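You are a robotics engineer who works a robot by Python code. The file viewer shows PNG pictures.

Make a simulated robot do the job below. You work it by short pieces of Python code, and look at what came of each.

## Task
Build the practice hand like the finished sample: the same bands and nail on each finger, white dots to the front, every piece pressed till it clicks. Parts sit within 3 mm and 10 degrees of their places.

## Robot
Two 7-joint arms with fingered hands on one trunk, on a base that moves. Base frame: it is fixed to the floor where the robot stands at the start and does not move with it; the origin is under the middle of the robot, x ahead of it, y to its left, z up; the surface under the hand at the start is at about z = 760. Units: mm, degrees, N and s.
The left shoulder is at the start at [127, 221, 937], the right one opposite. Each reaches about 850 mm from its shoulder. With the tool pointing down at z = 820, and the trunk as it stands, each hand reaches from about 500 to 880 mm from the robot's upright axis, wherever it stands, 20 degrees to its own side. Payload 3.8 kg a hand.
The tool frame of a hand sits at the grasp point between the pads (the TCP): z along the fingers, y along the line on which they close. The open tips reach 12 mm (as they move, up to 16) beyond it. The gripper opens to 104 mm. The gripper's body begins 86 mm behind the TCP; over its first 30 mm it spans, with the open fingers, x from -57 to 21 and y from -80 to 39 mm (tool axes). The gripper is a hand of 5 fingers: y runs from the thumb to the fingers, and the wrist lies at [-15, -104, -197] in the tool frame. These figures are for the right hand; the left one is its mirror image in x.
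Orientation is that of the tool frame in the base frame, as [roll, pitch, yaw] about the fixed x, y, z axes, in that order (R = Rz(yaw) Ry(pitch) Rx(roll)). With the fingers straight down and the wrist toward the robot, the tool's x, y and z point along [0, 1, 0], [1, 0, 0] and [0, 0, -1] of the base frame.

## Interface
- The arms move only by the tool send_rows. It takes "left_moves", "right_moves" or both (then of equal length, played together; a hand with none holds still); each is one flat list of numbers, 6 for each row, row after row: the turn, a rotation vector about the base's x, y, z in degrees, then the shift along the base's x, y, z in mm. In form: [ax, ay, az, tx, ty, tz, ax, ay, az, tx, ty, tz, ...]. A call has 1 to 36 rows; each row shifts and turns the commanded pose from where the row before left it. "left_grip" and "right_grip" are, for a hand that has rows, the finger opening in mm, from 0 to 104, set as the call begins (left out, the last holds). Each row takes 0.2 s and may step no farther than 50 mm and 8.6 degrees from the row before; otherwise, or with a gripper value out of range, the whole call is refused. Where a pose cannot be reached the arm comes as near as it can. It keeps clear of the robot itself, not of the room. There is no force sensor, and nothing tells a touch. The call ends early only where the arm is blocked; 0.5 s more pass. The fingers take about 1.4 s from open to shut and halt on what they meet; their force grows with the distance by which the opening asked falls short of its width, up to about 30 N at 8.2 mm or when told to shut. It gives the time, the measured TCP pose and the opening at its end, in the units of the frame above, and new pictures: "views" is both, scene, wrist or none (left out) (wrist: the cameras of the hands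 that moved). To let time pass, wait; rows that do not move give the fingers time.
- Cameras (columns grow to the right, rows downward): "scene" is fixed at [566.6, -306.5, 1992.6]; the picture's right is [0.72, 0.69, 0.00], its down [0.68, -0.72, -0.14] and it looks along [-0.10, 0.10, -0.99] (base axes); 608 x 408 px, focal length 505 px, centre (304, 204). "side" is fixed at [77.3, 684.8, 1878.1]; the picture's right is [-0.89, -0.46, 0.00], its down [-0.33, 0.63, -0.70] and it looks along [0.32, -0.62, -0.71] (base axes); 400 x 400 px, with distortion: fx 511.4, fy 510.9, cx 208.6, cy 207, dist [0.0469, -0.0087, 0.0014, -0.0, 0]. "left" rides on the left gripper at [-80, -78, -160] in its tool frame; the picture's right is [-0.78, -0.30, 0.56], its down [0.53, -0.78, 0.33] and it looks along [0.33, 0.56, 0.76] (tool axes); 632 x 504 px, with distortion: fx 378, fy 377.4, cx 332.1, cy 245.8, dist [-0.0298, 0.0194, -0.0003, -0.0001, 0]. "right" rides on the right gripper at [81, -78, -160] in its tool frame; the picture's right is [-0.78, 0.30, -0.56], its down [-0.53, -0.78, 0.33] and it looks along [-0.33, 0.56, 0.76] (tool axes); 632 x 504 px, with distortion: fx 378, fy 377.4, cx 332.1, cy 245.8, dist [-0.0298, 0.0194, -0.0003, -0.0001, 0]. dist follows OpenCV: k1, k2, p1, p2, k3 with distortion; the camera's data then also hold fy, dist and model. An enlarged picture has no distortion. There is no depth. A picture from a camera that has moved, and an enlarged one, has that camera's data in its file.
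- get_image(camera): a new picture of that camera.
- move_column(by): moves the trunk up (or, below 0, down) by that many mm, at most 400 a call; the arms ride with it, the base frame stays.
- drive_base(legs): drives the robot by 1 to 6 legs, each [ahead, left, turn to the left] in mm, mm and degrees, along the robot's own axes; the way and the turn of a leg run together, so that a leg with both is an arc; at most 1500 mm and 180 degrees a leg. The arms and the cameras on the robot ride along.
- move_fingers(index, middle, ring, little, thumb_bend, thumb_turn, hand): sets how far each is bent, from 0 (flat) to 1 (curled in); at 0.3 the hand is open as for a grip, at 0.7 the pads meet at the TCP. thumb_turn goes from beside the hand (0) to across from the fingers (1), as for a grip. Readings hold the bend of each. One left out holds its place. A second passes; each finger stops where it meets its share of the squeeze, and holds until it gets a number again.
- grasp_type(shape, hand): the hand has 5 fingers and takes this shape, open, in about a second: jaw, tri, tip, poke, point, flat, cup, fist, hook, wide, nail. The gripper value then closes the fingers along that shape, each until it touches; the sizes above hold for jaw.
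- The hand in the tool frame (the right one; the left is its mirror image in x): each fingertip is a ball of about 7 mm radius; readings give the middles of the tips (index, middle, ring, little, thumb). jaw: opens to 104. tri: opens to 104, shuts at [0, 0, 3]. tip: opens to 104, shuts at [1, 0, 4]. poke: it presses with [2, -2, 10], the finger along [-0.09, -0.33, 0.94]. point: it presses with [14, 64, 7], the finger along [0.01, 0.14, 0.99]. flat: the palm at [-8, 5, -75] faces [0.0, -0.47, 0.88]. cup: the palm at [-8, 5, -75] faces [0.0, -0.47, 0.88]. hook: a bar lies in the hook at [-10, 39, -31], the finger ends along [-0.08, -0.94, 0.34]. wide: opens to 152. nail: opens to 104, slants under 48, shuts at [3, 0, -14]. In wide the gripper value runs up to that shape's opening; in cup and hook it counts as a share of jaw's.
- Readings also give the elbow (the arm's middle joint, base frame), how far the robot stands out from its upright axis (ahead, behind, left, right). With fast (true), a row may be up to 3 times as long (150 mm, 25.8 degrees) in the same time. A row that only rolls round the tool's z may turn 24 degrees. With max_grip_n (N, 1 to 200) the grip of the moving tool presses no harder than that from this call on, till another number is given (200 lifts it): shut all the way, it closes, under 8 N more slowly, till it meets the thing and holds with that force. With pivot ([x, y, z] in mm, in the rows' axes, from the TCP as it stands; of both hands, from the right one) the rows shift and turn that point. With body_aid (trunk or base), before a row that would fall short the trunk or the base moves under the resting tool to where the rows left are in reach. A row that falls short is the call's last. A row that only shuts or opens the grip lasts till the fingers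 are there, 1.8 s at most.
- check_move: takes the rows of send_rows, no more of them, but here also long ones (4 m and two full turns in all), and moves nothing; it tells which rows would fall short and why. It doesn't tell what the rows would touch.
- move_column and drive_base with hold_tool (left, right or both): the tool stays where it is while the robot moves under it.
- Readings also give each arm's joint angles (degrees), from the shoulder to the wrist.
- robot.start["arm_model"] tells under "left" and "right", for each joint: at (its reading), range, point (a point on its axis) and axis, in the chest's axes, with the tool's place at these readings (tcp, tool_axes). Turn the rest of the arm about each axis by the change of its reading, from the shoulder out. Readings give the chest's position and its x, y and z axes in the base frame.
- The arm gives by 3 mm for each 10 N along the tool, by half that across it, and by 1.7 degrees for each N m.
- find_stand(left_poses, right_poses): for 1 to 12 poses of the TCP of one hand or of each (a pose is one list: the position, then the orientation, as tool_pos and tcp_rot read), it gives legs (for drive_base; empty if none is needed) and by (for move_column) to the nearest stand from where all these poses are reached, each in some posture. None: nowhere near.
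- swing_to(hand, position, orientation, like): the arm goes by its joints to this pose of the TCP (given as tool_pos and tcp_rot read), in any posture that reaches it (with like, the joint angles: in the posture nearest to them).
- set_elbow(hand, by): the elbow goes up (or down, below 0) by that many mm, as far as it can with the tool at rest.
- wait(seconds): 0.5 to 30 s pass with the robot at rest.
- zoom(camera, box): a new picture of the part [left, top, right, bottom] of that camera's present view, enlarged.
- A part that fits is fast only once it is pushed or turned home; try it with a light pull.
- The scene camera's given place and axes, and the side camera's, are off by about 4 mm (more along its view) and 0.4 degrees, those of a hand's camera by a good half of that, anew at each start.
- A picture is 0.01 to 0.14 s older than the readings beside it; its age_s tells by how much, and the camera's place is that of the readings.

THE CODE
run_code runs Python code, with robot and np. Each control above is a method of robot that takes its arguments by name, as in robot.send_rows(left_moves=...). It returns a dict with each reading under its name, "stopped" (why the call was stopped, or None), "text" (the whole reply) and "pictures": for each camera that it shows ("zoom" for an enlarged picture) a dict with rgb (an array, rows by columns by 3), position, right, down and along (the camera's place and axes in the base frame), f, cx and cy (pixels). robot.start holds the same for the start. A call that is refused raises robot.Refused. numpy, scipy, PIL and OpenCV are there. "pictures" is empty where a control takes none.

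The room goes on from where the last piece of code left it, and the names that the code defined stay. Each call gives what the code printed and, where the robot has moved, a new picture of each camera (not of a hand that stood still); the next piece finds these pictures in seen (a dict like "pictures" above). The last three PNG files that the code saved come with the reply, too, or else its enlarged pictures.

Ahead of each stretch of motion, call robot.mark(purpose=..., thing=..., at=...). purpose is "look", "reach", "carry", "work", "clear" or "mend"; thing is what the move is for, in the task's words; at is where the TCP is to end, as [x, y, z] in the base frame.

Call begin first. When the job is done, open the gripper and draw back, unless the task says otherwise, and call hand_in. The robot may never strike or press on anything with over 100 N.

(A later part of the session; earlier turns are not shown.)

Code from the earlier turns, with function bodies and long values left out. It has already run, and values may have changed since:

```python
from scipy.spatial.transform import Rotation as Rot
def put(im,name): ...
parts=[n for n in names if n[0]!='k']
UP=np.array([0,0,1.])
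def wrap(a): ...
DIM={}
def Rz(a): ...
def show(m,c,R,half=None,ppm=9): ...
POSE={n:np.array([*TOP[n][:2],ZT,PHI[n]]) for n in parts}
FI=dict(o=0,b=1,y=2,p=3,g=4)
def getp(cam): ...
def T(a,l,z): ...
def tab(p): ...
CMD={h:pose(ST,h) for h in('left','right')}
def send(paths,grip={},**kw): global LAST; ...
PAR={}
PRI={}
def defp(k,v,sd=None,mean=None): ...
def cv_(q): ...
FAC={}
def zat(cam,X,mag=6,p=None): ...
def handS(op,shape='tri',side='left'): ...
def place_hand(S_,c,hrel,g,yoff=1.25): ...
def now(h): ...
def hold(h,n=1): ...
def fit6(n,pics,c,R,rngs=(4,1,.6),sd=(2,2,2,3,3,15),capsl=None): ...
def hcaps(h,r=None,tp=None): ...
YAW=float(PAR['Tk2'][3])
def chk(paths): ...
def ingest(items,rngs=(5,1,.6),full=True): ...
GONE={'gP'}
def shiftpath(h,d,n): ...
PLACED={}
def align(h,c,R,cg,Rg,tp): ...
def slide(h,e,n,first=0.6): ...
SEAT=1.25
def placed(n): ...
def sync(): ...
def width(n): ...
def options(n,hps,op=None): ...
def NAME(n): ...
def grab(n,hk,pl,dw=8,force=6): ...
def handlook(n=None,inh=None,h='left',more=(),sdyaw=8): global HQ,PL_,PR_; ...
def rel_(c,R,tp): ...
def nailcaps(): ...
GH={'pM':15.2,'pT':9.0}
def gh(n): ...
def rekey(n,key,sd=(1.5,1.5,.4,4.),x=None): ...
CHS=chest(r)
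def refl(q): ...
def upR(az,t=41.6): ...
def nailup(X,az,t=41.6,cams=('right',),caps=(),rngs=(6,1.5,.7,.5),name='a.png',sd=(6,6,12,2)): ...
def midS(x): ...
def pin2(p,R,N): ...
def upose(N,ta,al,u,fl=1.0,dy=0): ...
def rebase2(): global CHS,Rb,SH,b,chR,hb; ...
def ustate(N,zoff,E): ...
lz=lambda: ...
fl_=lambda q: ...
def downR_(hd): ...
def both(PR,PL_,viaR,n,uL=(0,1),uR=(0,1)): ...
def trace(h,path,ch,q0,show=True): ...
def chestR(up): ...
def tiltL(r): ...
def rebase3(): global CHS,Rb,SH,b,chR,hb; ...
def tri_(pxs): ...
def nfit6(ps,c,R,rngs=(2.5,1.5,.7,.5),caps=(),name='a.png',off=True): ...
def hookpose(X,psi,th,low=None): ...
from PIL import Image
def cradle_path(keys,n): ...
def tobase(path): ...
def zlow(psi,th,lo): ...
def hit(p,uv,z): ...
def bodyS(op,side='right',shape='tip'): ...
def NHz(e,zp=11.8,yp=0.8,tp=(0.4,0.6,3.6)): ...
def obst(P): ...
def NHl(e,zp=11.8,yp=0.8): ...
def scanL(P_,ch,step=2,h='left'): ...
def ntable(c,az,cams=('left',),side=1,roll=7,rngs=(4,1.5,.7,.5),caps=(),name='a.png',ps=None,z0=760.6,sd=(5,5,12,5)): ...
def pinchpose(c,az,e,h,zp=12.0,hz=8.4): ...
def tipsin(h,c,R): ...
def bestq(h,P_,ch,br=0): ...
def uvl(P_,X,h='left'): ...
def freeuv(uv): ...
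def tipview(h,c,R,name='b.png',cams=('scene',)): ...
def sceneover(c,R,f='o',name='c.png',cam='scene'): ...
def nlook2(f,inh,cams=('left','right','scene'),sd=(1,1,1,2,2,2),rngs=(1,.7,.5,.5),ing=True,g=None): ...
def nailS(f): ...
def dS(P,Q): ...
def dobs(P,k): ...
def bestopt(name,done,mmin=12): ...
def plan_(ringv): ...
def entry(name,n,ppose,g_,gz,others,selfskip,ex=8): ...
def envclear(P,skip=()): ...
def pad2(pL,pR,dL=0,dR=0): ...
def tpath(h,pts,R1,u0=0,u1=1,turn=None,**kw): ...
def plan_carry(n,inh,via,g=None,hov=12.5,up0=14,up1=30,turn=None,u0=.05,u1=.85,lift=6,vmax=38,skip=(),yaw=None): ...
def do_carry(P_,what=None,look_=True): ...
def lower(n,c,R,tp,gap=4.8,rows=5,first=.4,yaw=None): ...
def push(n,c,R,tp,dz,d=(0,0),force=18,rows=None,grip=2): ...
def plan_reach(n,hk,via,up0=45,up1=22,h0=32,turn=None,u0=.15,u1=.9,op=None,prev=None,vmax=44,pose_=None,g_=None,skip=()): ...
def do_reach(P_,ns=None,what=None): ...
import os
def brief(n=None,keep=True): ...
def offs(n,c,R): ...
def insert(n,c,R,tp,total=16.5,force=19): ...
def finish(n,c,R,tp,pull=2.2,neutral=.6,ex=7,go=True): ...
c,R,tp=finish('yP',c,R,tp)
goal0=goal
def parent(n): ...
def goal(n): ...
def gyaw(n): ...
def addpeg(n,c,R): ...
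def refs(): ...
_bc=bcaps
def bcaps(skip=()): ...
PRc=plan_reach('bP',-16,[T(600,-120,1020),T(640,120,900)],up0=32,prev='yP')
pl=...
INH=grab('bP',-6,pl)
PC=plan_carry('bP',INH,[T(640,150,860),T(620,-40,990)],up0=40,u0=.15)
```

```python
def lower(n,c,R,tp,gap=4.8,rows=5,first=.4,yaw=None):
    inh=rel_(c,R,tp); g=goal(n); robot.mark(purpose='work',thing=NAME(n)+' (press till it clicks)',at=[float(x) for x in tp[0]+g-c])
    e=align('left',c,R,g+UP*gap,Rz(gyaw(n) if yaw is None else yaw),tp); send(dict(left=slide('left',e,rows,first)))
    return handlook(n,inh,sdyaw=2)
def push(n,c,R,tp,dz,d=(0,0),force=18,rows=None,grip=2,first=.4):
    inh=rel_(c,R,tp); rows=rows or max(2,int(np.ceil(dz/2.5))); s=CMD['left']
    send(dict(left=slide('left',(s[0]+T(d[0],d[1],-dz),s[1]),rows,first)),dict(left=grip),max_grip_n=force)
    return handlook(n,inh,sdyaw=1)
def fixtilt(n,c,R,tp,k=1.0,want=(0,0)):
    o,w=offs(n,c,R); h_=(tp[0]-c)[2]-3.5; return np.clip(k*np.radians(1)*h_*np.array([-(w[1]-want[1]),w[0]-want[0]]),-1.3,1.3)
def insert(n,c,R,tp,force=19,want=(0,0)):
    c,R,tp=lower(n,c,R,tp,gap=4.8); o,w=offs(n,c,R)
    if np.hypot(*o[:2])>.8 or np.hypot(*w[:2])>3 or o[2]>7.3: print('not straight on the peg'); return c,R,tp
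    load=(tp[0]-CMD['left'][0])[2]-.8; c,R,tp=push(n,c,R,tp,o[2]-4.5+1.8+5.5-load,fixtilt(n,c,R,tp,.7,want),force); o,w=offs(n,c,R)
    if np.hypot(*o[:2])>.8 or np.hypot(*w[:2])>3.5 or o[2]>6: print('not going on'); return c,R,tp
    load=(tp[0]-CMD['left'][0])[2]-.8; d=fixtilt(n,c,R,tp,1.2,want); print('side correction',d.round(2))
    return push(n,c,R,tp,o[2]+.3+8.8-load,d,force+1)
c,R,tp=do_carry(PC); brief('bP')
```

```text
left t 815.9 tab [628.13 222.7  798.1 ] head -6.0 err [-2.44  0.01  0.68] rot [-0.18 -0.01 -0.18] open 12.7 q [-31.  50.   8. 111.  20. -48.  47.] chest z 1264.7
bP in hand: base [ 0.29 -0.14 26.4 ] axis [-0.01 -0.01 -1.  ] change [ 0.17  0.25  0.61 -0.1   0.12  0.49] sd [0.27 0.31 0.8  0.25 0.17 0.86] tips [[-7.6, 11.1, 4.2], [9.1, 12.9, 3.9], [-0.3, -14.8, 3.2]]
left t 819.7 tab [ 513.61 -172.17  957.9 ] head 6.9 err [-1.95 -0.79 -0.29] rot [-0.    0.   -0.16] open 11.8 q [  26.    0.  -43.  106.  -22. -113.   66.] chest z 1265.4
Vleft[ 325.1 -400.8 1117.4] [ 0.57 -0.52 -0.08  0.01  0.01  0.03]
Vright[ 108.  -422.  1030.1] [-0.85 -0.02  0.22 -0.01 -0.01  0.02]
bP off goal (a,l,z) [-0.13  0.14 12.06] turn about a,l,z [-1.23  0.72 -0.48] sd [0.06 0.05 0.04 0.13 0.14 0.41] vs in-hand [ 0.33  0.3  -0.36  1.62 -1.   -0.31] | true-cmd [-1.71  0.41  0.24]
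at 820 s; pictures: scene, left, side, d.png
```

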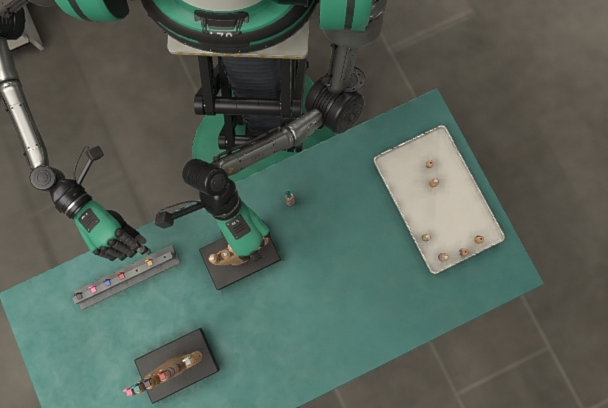

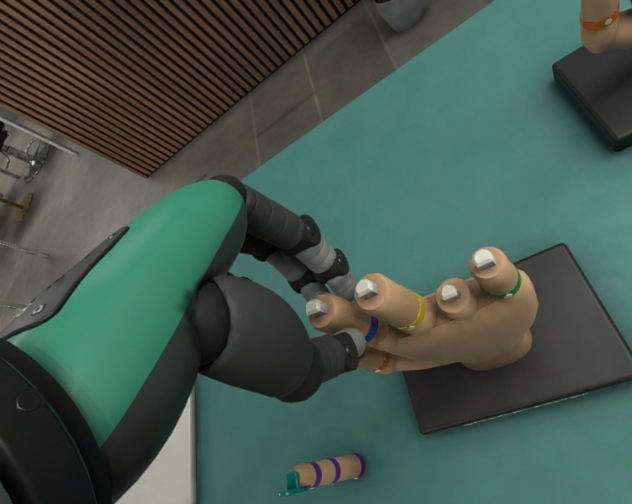

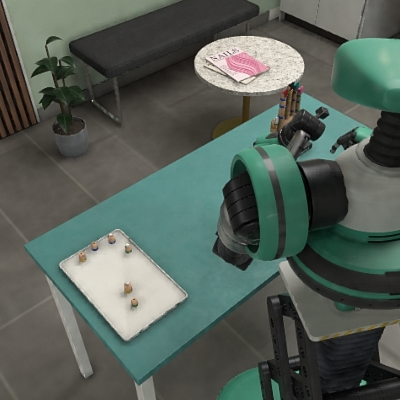

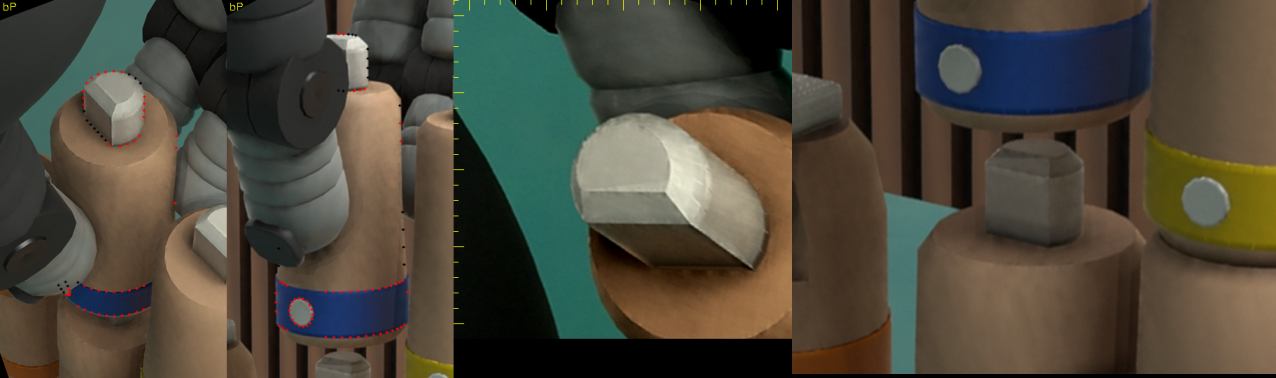

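```python
c,R,tp=insert('bP',c,R,tp); brief('bP')
```

```text
left t 820.9 tab [ 512.79 -172.26  952.4 ] head 7.5 err [-2.56 -0.16  1.47] rot [-0.23  0.04 -0.06] open 12.1 q [  26.   -0.  -44.  105.  -23. -113.   67.] chest z 1265.5
Vleft[ 322.2 -405.9 1109.5] [-0.58  0.18  0.16 -0.01 -0.04  0.02]
Vright[ 107.8 -422.  1030.2] [-0.85 -0.08  0.36 -0.02 -0.01  0.  ]
bP off goal (a,l,z) [-0.12  0.11  6.7 ] turn about a,l,z [ 1.26 -0.35  1.19] sd [0.06 0.05 0.04 0.12 0.13 0.4 ] vs in-hand [-0.28 -0.64  0.07 -1.5   0.51  1.16] | true-cmd [-2.   -0.    2.06]
left t 822.0 tab [ 514.   -170.63  948.4 ] head 7.5 err [-1.46  1.1   5.71] rot [-0.21 -0.16 -0.06] open 11.6 q [  25.    0.  -44.  105.  -23. -112.   67.] chest z 1265.5
Vright[ 107.9 -419.9 1030.3] [ 0.24  0.74 -0.03 -0.04 -0.02  0.07]
Vleft[ 321.9 -403.8 1105.3] [-0.11 -0.78 -0.13  0.02 -0.02 -0.03]
bP off goal (a,l,z) [0.1  0.1  4.25] turn about a,l,z [0.68 1.88 0.64] sd [0.07 0.05 0.04 0.13 0.15 0.39] vs in-hand [ 0.12  0.57  1.37  0.44 -2.48 -0.58] | true-cmd [-1.88  0.28  6.49]
side correction [-0.88  0.32]
left t 823.0 tab [ 513.49 -171.57  943.8 ] head 7.5 err [-1.08 -0.15  8.77] rot [-0.39 -0.29 -0.06] open 11.7 q [  24.    0.  -44.  105.  -24. -111.   68.] chest z 1265.5
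Vleft[ 320.5 -402.7 1101.4] [ 0.17 -0.7   0.78  0.01 -0.01  0.02]
Vright[ 107.8 -419.7 1030.5] [ 0.26  0.82  0.1  -0.05 -0.01  0.08]
bP off goal (a,l,z) [-0.03  0.02 -0.04] turn about a,l,z [-0.13  0.38  0.43] sd [0.07 0.05 0.04 0.13 0.14 0.38] vs in-hand [-0.47  0.51  0.38  0.66  1.23 -0.33] | true-cmd [-1.76  0.44  9.5 ]
at 823 s; pictures: scene, left, side, d.png
```

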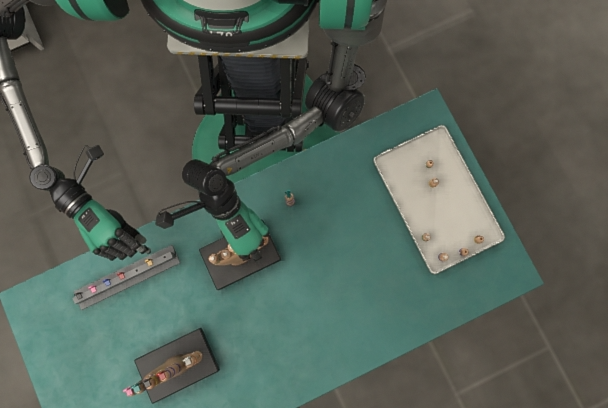

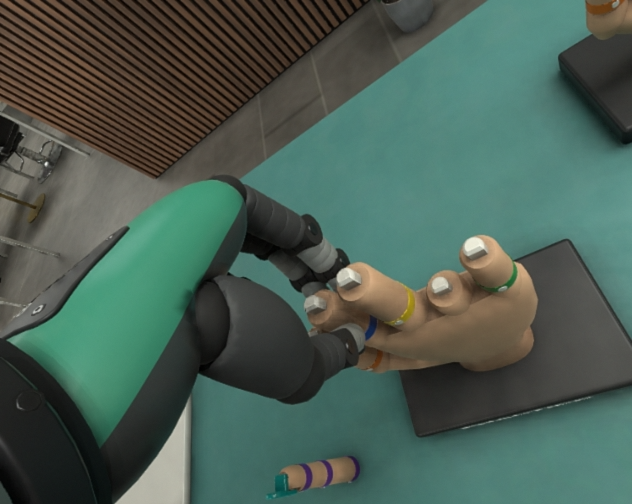

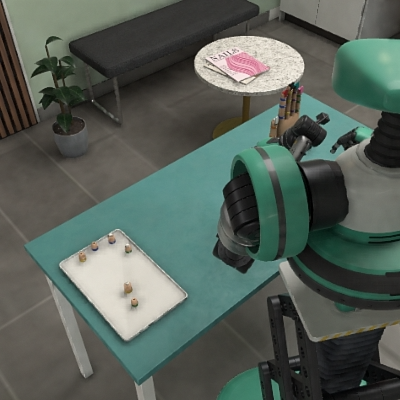

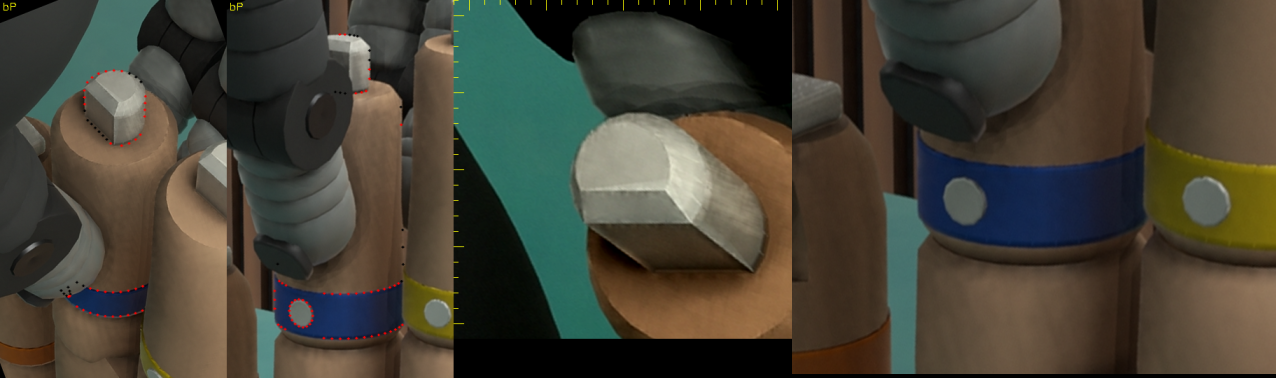

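```python
def finish(n,c,R,tp,pull=2.2,neutral=.6,ex=7,go=True):
    inh=rel_(c,R,tp); dz=(tp[0]-CMD['left'][0])[2]-neutral+pull+1.0
    send(dict(left=shiftpath('left',UP*dz,3)),dict(left=max(2,width(n)-8)),max_grip_n=8)
    c,R,tp=handlook(n,(inh[0]+[0,0,1.5],inh[1]),sdyaw=1); o,w=offs(n,c,R)
    if o[2]>.7 or not go: print('NOT RELEASED'); return c,R,tp
    robot.mark(purpose='clear',thing=NAME(n),at=[float(x) for x in CMD['left'][0]+UP*40])
    send(dict(left=hold('left')),dict(left=width(n)+ex)); placed(n); SEATED[n]=(c,R)
    if n[1]!='T': addpeg(n,c,R)
    return c,R,tp
SEATED={}
c,R,tp=finish('bP',c,R,tp)
for f in('a.png','b.png'): os.remove(f)
def opts(n,hps,gz=None,ex=9,ch=None):
    dl=wrap(YAW-POSE[n][3]); gz=gz or gh(n); sk=tuple(k for k in parts if k[0]==n[0])
    for hp in hps:
        hk=wrap(hp-dl); P,p,R=place_hand(handS(width(n)+ex),POSE[n],hk,gz,0); P2,p2,R2=place_hand(np.r_[handS(width(n)+7),handS(width(n))],goal(n),hp,gz,0)
        b1,b2=bestq('left',(p,R),CHS),bestq('left',(p2+UP*12,R2),CHS)
        print(n,hp,round(hk),'pick %.1f %s'%envclear(P,(n,)),'| place %.1f %s'%envclear(P2,sk),b1 and b1[0],b2 and b2[0])
opts('gM',range(-40,31,10)); opts('yM',range(-140,-85,10)); opts('gT',range(-120,1,15))
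```

```text
left t 824.0 tab [ 512.41 -172.09  945.  ] head 7.3 err [-2.16 -0.67 -2.13] rot [-0.15  0.15 -0.25] open 10.9 q [  25.    0.  -44.  105.  -24. -112.   67.] chest z 1265.1
Vleft[ 322.  -404.8 1102.3] [-0.44 -0.39 -0.15  0.01 -0.04 -0.01]
Vright[ 108.1 -421.5 1029.4] [ 0.26 -0.05  0.31 -0.01  0.01 -0.03]
bP off goal (a,l,z) [-0.03  0.1  -0.17] turn about a,l,z [-0.07  0.11  0.9 ] sd [0.06 0.05 0.05 0.13 0.15 0.38] vs in-hand [-0.01 -0.35 -0.33  0.28  0.83  0.62] | true-cmd [-1.54 -0.01 -0.9 ]
left t 825.5 tab [ 511.89 -171.85  946.7 ] head 7.5 err [-2.68 -0.44 -0.43] rot [-0.15  0.15 -0.05] open 21.8 q [  25.    0.  -44.  105.  -24. -112.   67.] chest z 1265.8
gM -40 -56 pick -3.9 rim | place 18.5 yP 59 44
gM -30 -46 pick -3.5 rim | place 22.4 yP 68 40
gM -20 -36 pick -2.5 rim | place 18.4 yP 66 37
gM -10 -26 pick -0.8 rim | place 14.2 yP 66 33
gM 0 -16 pick 1.4 rim | place 11.7 yP 67 29
gM 10 -6 pick 4.0 rim | place 9.6 yP 69 25
gM 20 4 pick 7.0 rim | place 7.3 yP 69 22
gM 30 14 pick 9.7 rim | place 5.3 yP 62 18
yM -140 31 pick 19.8 gT | place 17.1 bP 32 46
yM -130 41 pick 24.2 gT | place 15.3 bP 40 50
yM -120 51 pick 24.8 gT | place 13.9 bP 37 56
yM -110 61 pick 21.7 gT | place 12.9 bP 32 60
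yM -100 71 pick 19.3 gT | place 12.4 bP 27 61
yM -90 81 pick 17.8 gT | place 12.3 bP 22 61
gT -120 -43 pick -3.8 yM | place 18.1 yP 30 49
gT -105 -28 pick 0.8 yM | place 15.5 yP 27 53
gT -90 -13 pick 2.5 yM | place 14.6 yP 25 54
gT -75 2 pick 0.5 yM | place 15.6 yP 24 54
gT -60 17 pick 2.9 yM | place 18.3 yP 24 52
gT -45 32 pick 8.5 yM | place 22.2 yP 25 47
gT -30 47 pick 15.4 yM | place 26.6 yP 29 41
gT -15 62 pick 22.0 yM | place 29.6 yP 31 35
gT 0 77 pick 27.2 yM | place 25.8 yP 24 29
at 826 s; pictures: scene, left, side, 4095_zoom.png, 4096_zoom.png, 4097_zoom.png
```

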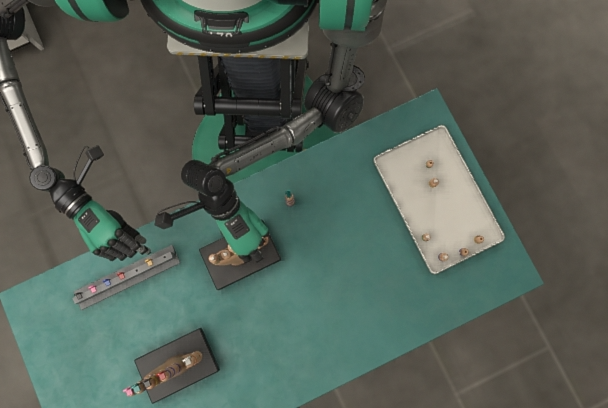

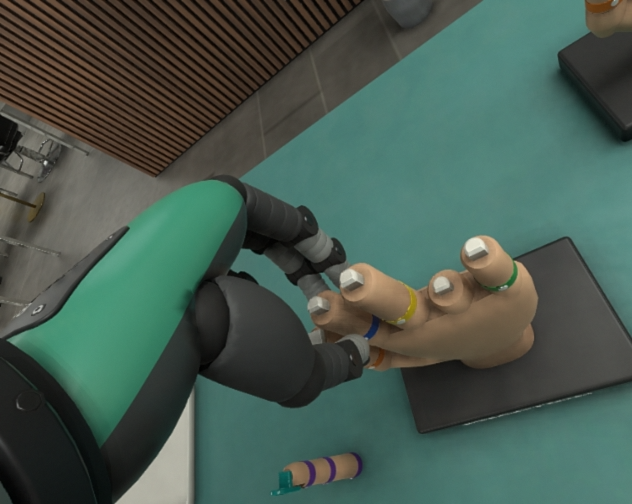

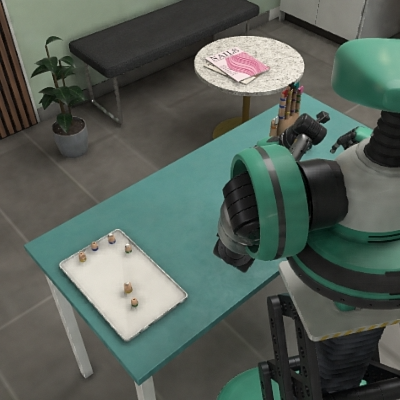

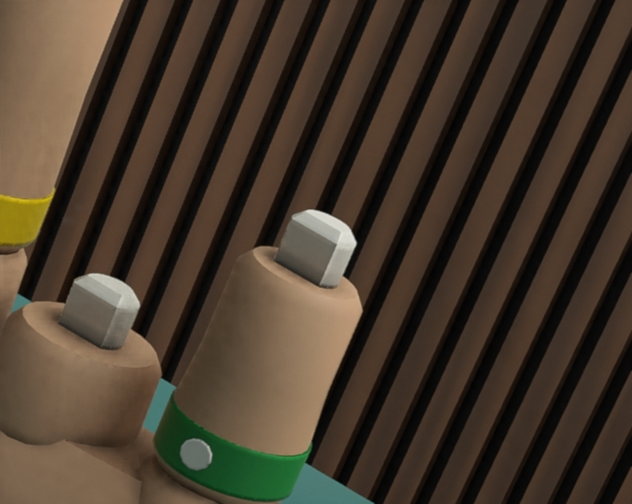

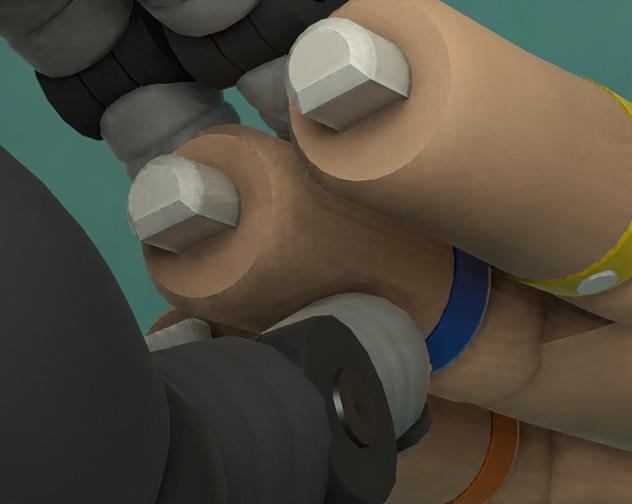

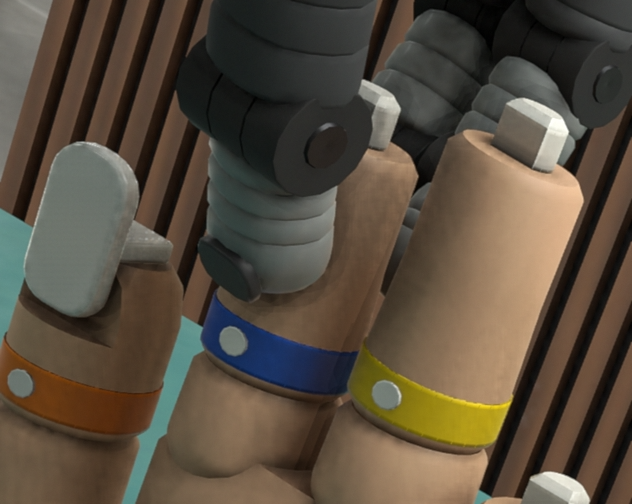

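```python
GH['gM']=12.5
def fetch(n,hk,via,prev,up0=38,op=None,turn=None,**kw):
    P_=plan_reach(n,hk,via,up0=up0,prev=prev,op=op or width(n)+9,turn=turn,**kw)
    if not P_['ok']: return None
    pl=do_reach(P_); A1=np.array(Image.open('a.png')); return pl
def takeit(n,hk,pl):
    A1=np.array(Image.open('a.png')); i_=grab(n,hk,pl); A2=np.array(Image.open('a.png').reduce(2)); w_=int(np.flatnonzero(A1.max((0,2))).max())+1
    put(np.hstack([A1[:330,:w_],A2[:330]]),'a.png'); return i_
pl=fetch('gM',-4,[T(600,-100,1020),T(670,120,900)],'bP')
if pl is not None:
    opts('gM',[12]); INH=takeit('gM',-4,pl)
    if 'gM' in GONE: PC=plan_carry('gM',INH,[T(680,150,870),T(640,-120,1030)],up0=35,u0=.15,yaw=gyaw('gM'))
```

```text
hand clearance 9.1 to yP at row 0 of 16; 
hand clearance -0.8 to bP at row 0 of 6; 
rows 16 turn -12 wrist 348.0 422.0 every row is in reach
left t 829.1 tab [672.76 212.95 811.2 ] head -3.9 err [-0.63 -0.6  -1.08] rot [-0.3   0.02  0.1 ] open 21.1 q [-16.  30.  14. 106.  19. -58.  24.] chest z 1265.6
Vleft[599.  -77.8 972.3] [ 0.12 -0.3   0.59  0.06  0.    0.07]
gM [671.58 213.65 764.79] yaw 143.5 dot (np.float64(0.34202972012327865), np.float64(-216.92295036876604))
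gM 12 -4 pick 4.9 rim | place 10.1 yP 69 24
left t 830.3 tab [672.06 214.51 780.4 ] head -4.0 err [-1.58  0.92  0.06] rot [-0.03  0.14  0.02] open 21.1 q [-15.  29.  12. 101.  17. -54.  24.] chest z 1265.6
gM in hand: base [-0.5   0.01 15.69] axis [ 0. -0. -1.] change [-0.43  0.53  0.11  0.07  0.05  0.18] sd [0.09 0.13 0.25 0.09 0.09 0.47] tips [[-8.5, 18.0, 4.3], [8.5, 17.9, 3.9], [-0.4, -18.5, 3.0]]
left t 831.6 tab [672.01 214.38 780.6 ] head -4.0 err [-1.64  0.8   0.26] rot [-0.03  0.14  0.02] open 10.2 q [-15.  29.  12. 101.  17. -54.  24.] chest z 1265.6
gM in hand: base [ 0.18  0.79 15.69] axis [-0.01  0.04 -1.  ] change [-0.63 -0.82 -0.01 -0.02 -2.43 -0.28] sd [0.14 0.15 0.29 0.3  0.36 1.5 ] tips [[-8.8, 10.6, 3.9], [8.8, 11.5, 4.1], [0.0, -13.0, 3.0]]
hand clearance 10.6 to rim at row 0 of 19; piece 6.0 to gP at row 18
rows 19 turn 17 head 13 wrist 367.0 492.0 every row is in reach
at 832 s; pictures: scene, left, side, a.png
```

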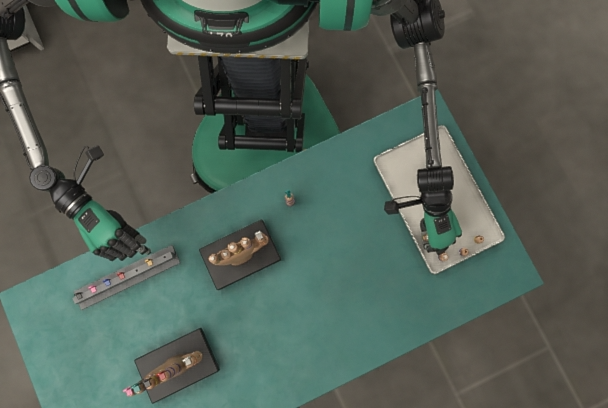

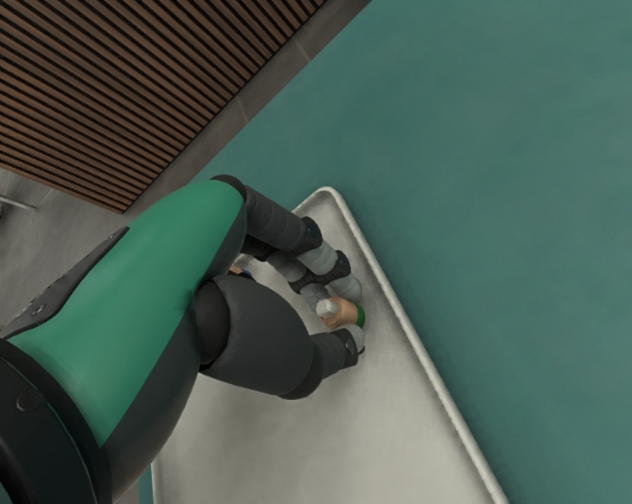

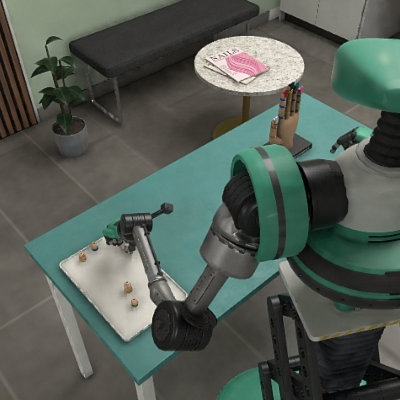

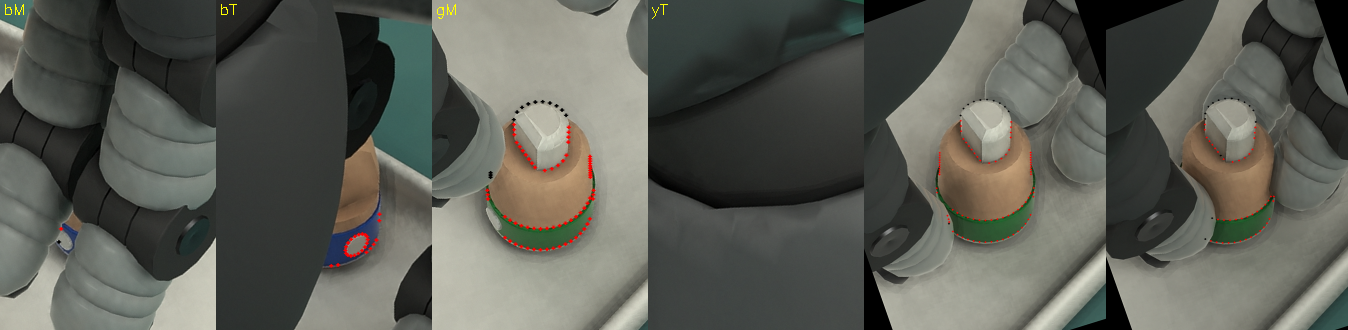

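```python
c,R,tp=do_carry(PC); brief('gM'); print(tab(goal('gM')-goal0('gM')))
```

```text
left t 832.5 tab [670.89 214.49 785.1 ] head -4.0 err [-2.75  0.91 -1.24] rot [-0.03  0.14  0.02] open 10.3 q [-15.  29.  13. 102.  17. -55.  24.] chest z 1265.6
gM in hand: base [ 0.39  0.82 15.84] axis [-0.03  0.04 -1.  ] change [ 0.01 -0.22 -0.14 -1.05  0.12  0.13] sd [0.38 0.46 0.96 0.41 0.37 0.94] tips [[-8.8, 10.6, 3.9], [8.8, 11.5, 4.1], [0.0, -13.0, 3.0]]
left t 836.8 tab [ 511.43 -245.04  971.7 ] head 12.4 err [-3.1   1.04 -0.19] rot [-0.31  0.03 -0.16] open 10.8 q [  36.  -12.  -45.   87.  -24. -114.   74.] chest z 1265.4
Vleft[ 302.8 -478.7 1130.3] [0. 0. 0. 0. 0. 0.]
Vright[ 107.7 -421.1 1029.4] [ 0.11 -0.04  0.4   0.01  0.04 -0.06]
gM off goal (a,l,z) [-1.79 -0.75 10.56] turn about a,l,z [-1.01  2.75  1.79] sd [0.09 0.08 0.06 0.32 0.4  4.63] vs in-hand [ 0.43  1.08 -0.75  0.75 -0.49  1.13] | true-cmd [-3.19  0.4  -0.91]
[ 0.08  0.07 -0.1 ]
at 837 s; pictures: scene, left, side, d.png
```

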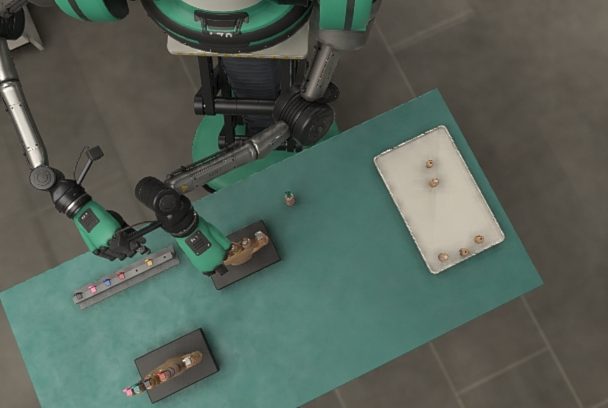

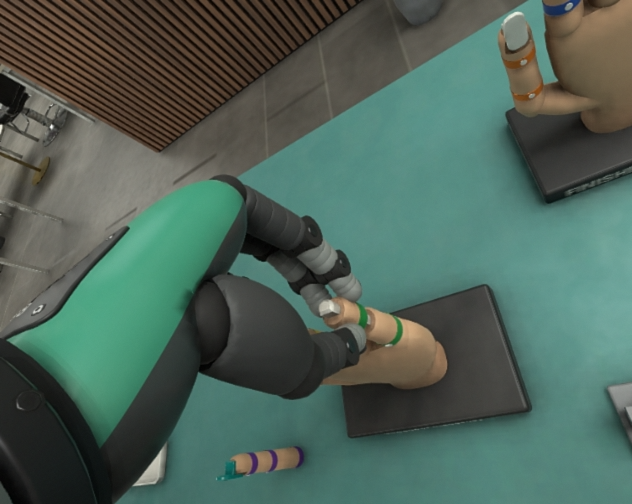

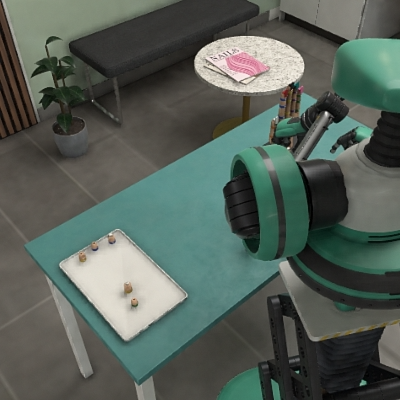

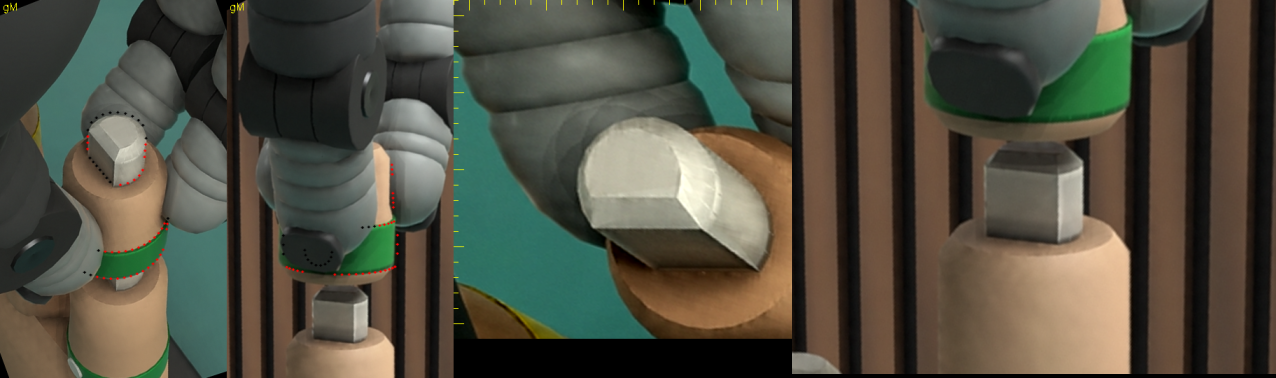

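```python
_hl=handlook
def handlook(n=None,inh=None,h='left',more=None,sdyaw=8):
    if more is None: more=[k for k in PLACED if k in parts and k[0]!='o' and k not in refs() and k not in SKEW and k!=n]
    return _hl(n,inh,h,more,sdyaw)
SKEW={'yP'}
c,R,tp=handlook('gM',rel_(c,R,tp),sdyaw=3); c,R,tp=handlook('gM',rel_(c,R,tp),sdyaw=3); A1=np.array(Image.open('a.png')); brief('gM')
e=align('left',c,R,goal('gM')+UP*4.8,Rz(gyaw('gM')),tp); print(chk(dict(left=slide('left',e,5,.4))))
```

```text
Vleft[ 302.8 -478.7 1130.3] [-0.23  0.06  0.73 -0.01 -0.06  0.03]
Vright[ 107.7 -421.1 1029.4] [ 0.1   0.04  0.4   0.02  0.04 -0.05]
gM off goal (a,l,z) [-1.48 -0.12 10.55] turn about a,l,z [-0.53  2.31  1.53] sd [0.09 0.06 0.06 0.26 0.36 2.62] vs in-hand [ 0.02  0.12  0.33 -0.42  0.45 -0.26] | true-cmd [-2.87  1.11 -1.26]
Vleft[ 302.8 -478.7 1130.3] [-0.21  0.07  0.75 -0.01 -0.06  0.03]
Vright[ 107.7 -421.1 1029.4] [ 0.1   0.06  0.4   0.03  0.04 -0.05]
gM off goal (a,l,z) [-1.46 -0.13 10.54] turn about a,l,z [-0.48  2.17  1.01] sd [0.09 0.06 0.06 0.27 0.36 2.57] vs in-hand [-0.01  0.01  0.03 -0.05  0.13 -0.52] | true-cmd [-2.88  1.11 -1.29]
True
at 837 s; pictures: scene, side, d.png
```

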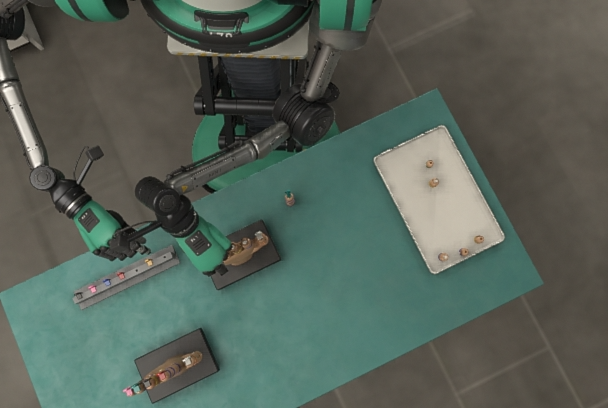

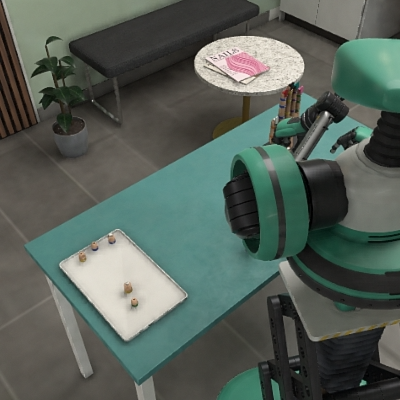

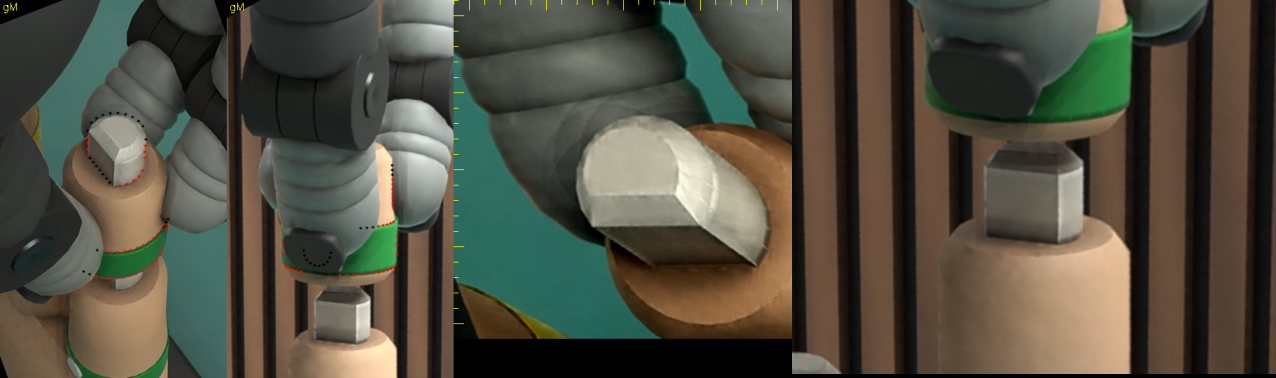

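```python
c,R,tp=insert('gM',c,R,tp); brief('gM')
```

```text
left t 838.1 tab [ 512.02 -247.17  966.3 ] head 12.3 err [-3.37 -1.08  0.18] rot [-0.07  0.21 -0.11] open 9.8 q [  40.   -7.  -52.   86.  -15. -115.   82.] chest z 1265.6
Vright[ 107.4 -420.8 1029.1] [ 0.2  -0.36  0.46  0.05  0.1  -0.03]
Vleft[ 297.4 -478.9 1123.3] [-0.37 -0.39  0.6   0.03 -0.04  0.  ]
gM off goal (a,l,z) [-0.02 -0.31  6.24] turn about a,l,z [-1.84  1.43  0.94] sd [0.09 0.06 0.08 0.32 0.37 1.8 ] vs in-hand [-0.22 -0.35 -0.67  1.91 -1.16  0.  ] | true-cmd [-3.04  0.41  0.83]
left t 839.2 tab [ 512.42 -246.81  962.2 ] head 12.4 err [-2.74 -0.42  5.09] rot [-0.39 -0.17 -0.01] open 9.0 q [  44.   -4.  -57.   86.   -8. -115.   87.] chest z 1265.3
Vleft[ 297.5 -478.7 1119.9] [ 0.3   0.2   0.27 -0.   -0.01  0.  ]
Vright[ 107.4 -421.7 1030.1] [-1.29 -0.71 -0.08  0.04 -0.06  0.06]
gM off goal (a,l,z) [-0.23 -0.37  3.32] turn about a,l,z [0.05 3.58 0.96] sd [0.11 0.06 0.08 0.32 0.42 0.99] vs in-hand [ 0.05 -0.76  0.97 -2.15 -2.37 -0.02] | true-cmd [-3.05 -0.07  5.98]
not going on
at 839 s; pictures: scene, left, side, d.png
```

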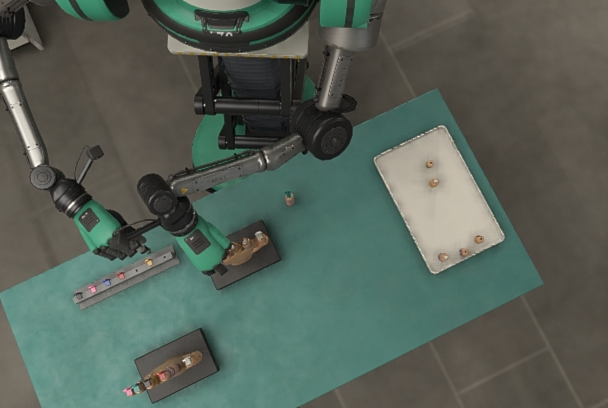

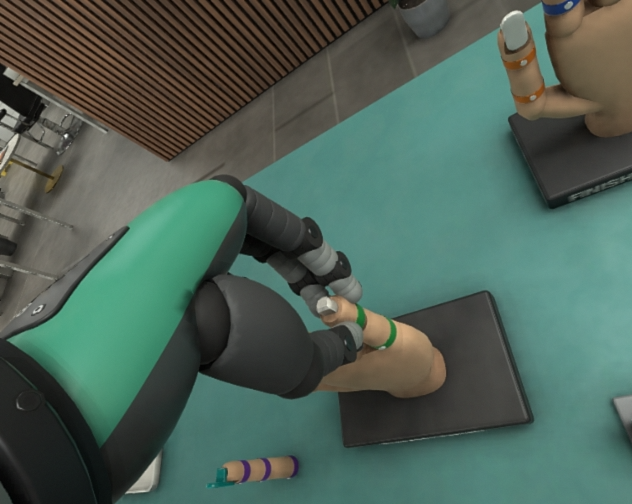

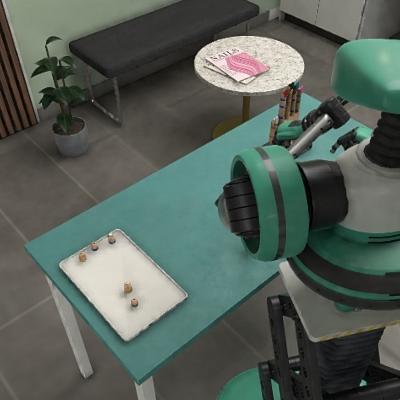

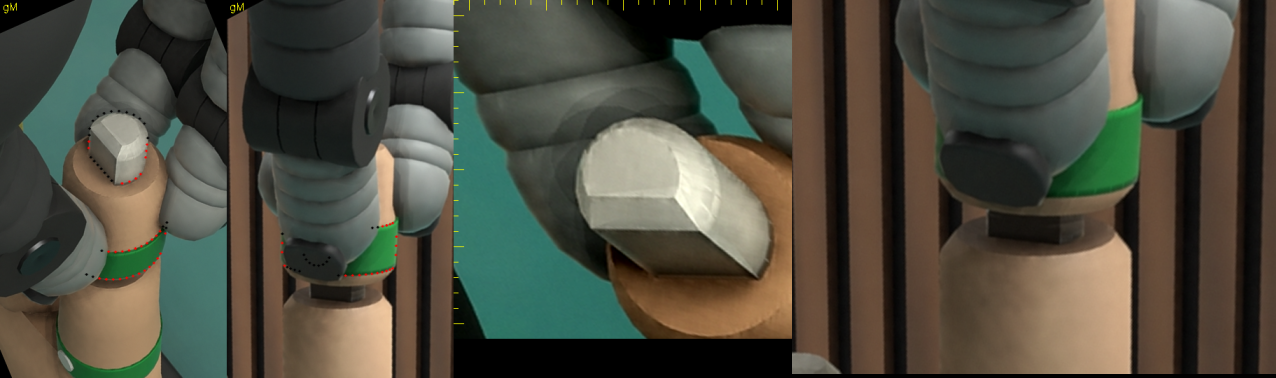

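```python
c,R,tp=push('gM',c,R,tp,7.2,(-1.3,.2),20,rows=4,first=.3); brief('gM')
```

```text
left t 840.2 tab [ 512.62 -247.05  958.  ] head 12.3 err [-1.24 -0.87  8.09] rot [-0.67 -0.33 -0.1 ] open 9.5 q [  48.   -1.  -62.   86.   -1. -115.   92.] chest z 1264.7
Vright[ 107.  -420.8 1029.2] [-0.01 -0.8   0.1   0.04  0.02 -0.07]
Vleft[ 296.3 -478.1 1115.3] [ 0.02  0.71 -0.1  -0.03 -0.02  0.02]
gM off goal (a,l,z) [-0.78 -0.34 -0.36] turn about a,l,z [-1.52  2.63  0.93] sd [0.27 0.13 0.13 0.58 0.85 0.99] vs in-hand [-0.09 -0.3   0.57  1.38  0.56  0.03] | true-cmd [-2.51 -0.49  8.93]
at 840 s; pictures: scene, left, side, d.png
```

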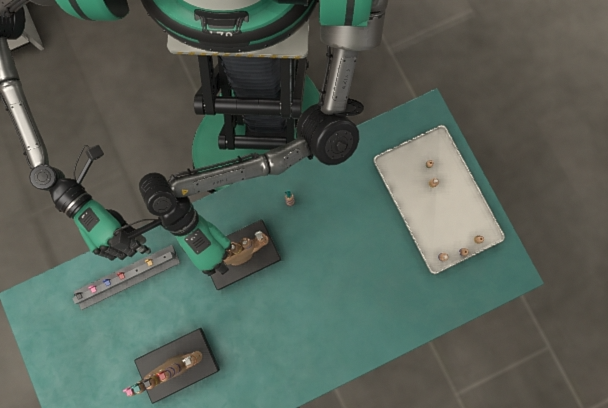

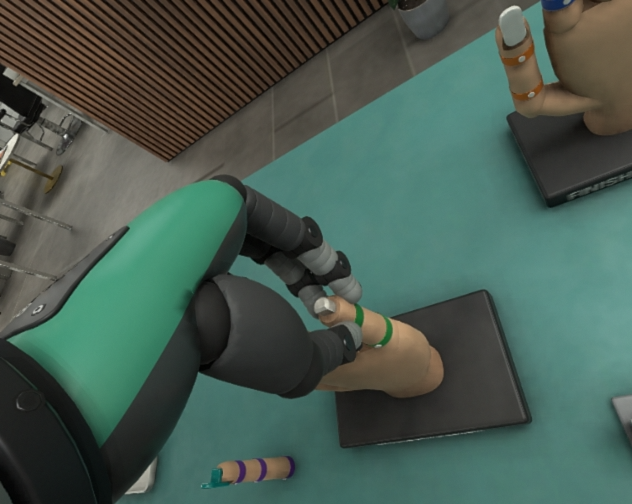

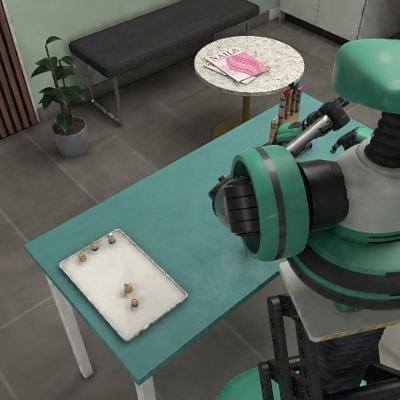

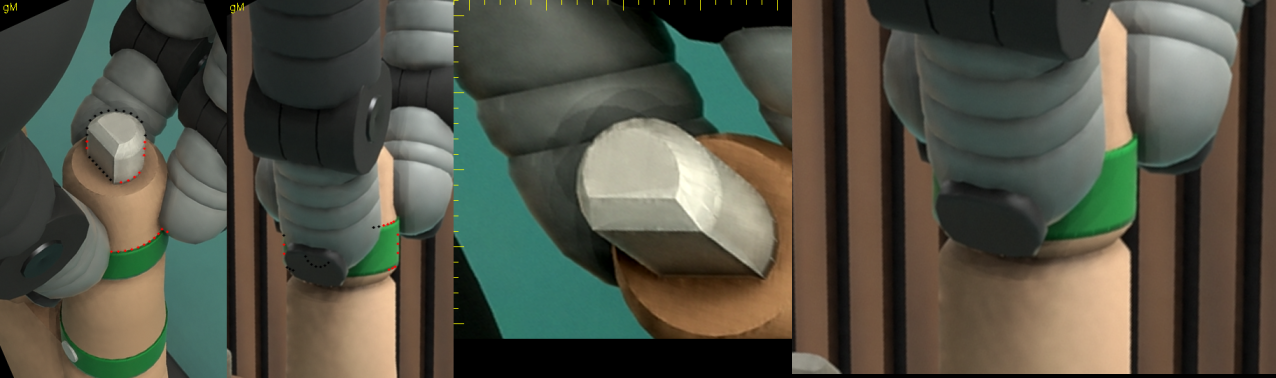

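```python
c,R,tp=finish('gM',c,R,tp)
def freefit(n,name='c.png'):
    """pose of a seated piece from the right, scene and side cameras once the hand is gone"""
    pr=getp('right'); hc=hcaps('left',tp=now('left'))
    it=[(k,zat('right',POSE[k][:3]+UP*(DIM[k]['L']*.5+3),p=pr,mag=5.5),hc+nailcaps()+bcaps((k,'k%d'%FI[k[0]]) if k[0]!='k' else (k,))) for k in refs()+[k for k in('gP','bP') if k in PLACED] if n not in k]
    ingest(it,rngs=(4,1,.6),full=False); g=goal(n); c,R=SEATED[n]
    qs=[zat('right',g+UP*DIM[n]['L']*.5,p=pr,mag=5)]
    c,R,x,s,ms=fit6(n,[cv_(q) for q in qs],g,Rz(gyaw(n)),(2,1,.6),(.25,.25,1,2,2,4),hc+bcaps((n,)))
    o,w=offs(n,c,R); print('>>',n,'off',o,'turn',w,'sd',s,'top off nominal',tab(c+R@UP*DIM[n]['L']-goal0(n)-UP*DIM[n]['L'])); SEATED[n]=(c,R)
    if n[1]!='T':
        for k in [k for k in FAC if k[0]=='Tk'+n]: FAC.pop(k)
        addpeg(n,c,R)
    put(show(ms[0],c,R,22,8),name); return c,R
if 'gM' in PLACED:
    pl=fetch('yM',48,[T(610,-140,1050),T(660,130,920),T(590,280,850)],'gM',up0=30)
    if pl is not None: freefit('gM'); os.remove('b.png')
```

```text
left t 841.3 tab [ 512.12 -245.74  960.1 ] head 12.5 err [-1.73  0.44 -1.34] rot [-0.05  0.11  0.09] open 10.5 q [  53.    1.  -66.   86.    7. -115.   97.] chest z 1263.5
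Vleft[ 296.6 -478.5 1116.5] [-0.38 -0.45  0.47  0.02 -0.04  0.02]
Vright[ 108.1 -421.7 1029.6] [-0.17 -0.04  0.36 -0.02  0.04  0.05]
gM off goal (a,l,z) [-0.45 -0.41 -0.3 ] turn about a,l,z [-1.68  1.39  0.97] sd [0.17 0.13 0.11 0.57 0.62 0.98] vs in-hand [-0.11  1.19  0.06  0.58  1.77 -0.01] | true-cmd [-2.23  0.5  -1.11]
left t 842.8 tab [ 512.24 -246.34  961.8 ] head 12.4 err [-1.62 -0.15  0.36] rot [-0.14  0.09 -0.01] open 19.5 q [  53.    1.  -66.   86.    7. -115.   97.] chest z 1263.6
hand clearance 9.7 to yM at row 17 of 18; 
hand clearance -0.1 to gM at row 0 of 6; 
rows 18 turn 36 wrist 334.0 491.0 every row is in reach
left t 846.9 tab [561.07 291.54 814.7 ] head 47.9 err [-2.33 -0.81  0.15] rot [-0.14 -0.01 -0.1 ] open 23.8 q [  52.   90. -101.  122.   24.  -73.  138.] chest z 1263.8
Vleft[595.8 -31.7 974.7] [-0.    0.21  0.51  0.    0.04  0.  ]
yM [561.53 292.4  764.84] yaw 329.9 dot (np.float64(0.24671753646158898), np.float64(-36.319748827088915))
Vright[ 108.1 -421.4 1029.6] [ 0.   -0.    0.57 -0.01  0.    0.05]
>> gM off [ 0.04 -0.22 -0.22] turn [-0.45  0.05 -0.06] sd [0.22 0.11 0.08 0.29 0.47 0.51] top off nominal [ 0.14  0.01 -0.31]
at 847 s; pictures: scene, left, side, a.png, c.png
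```

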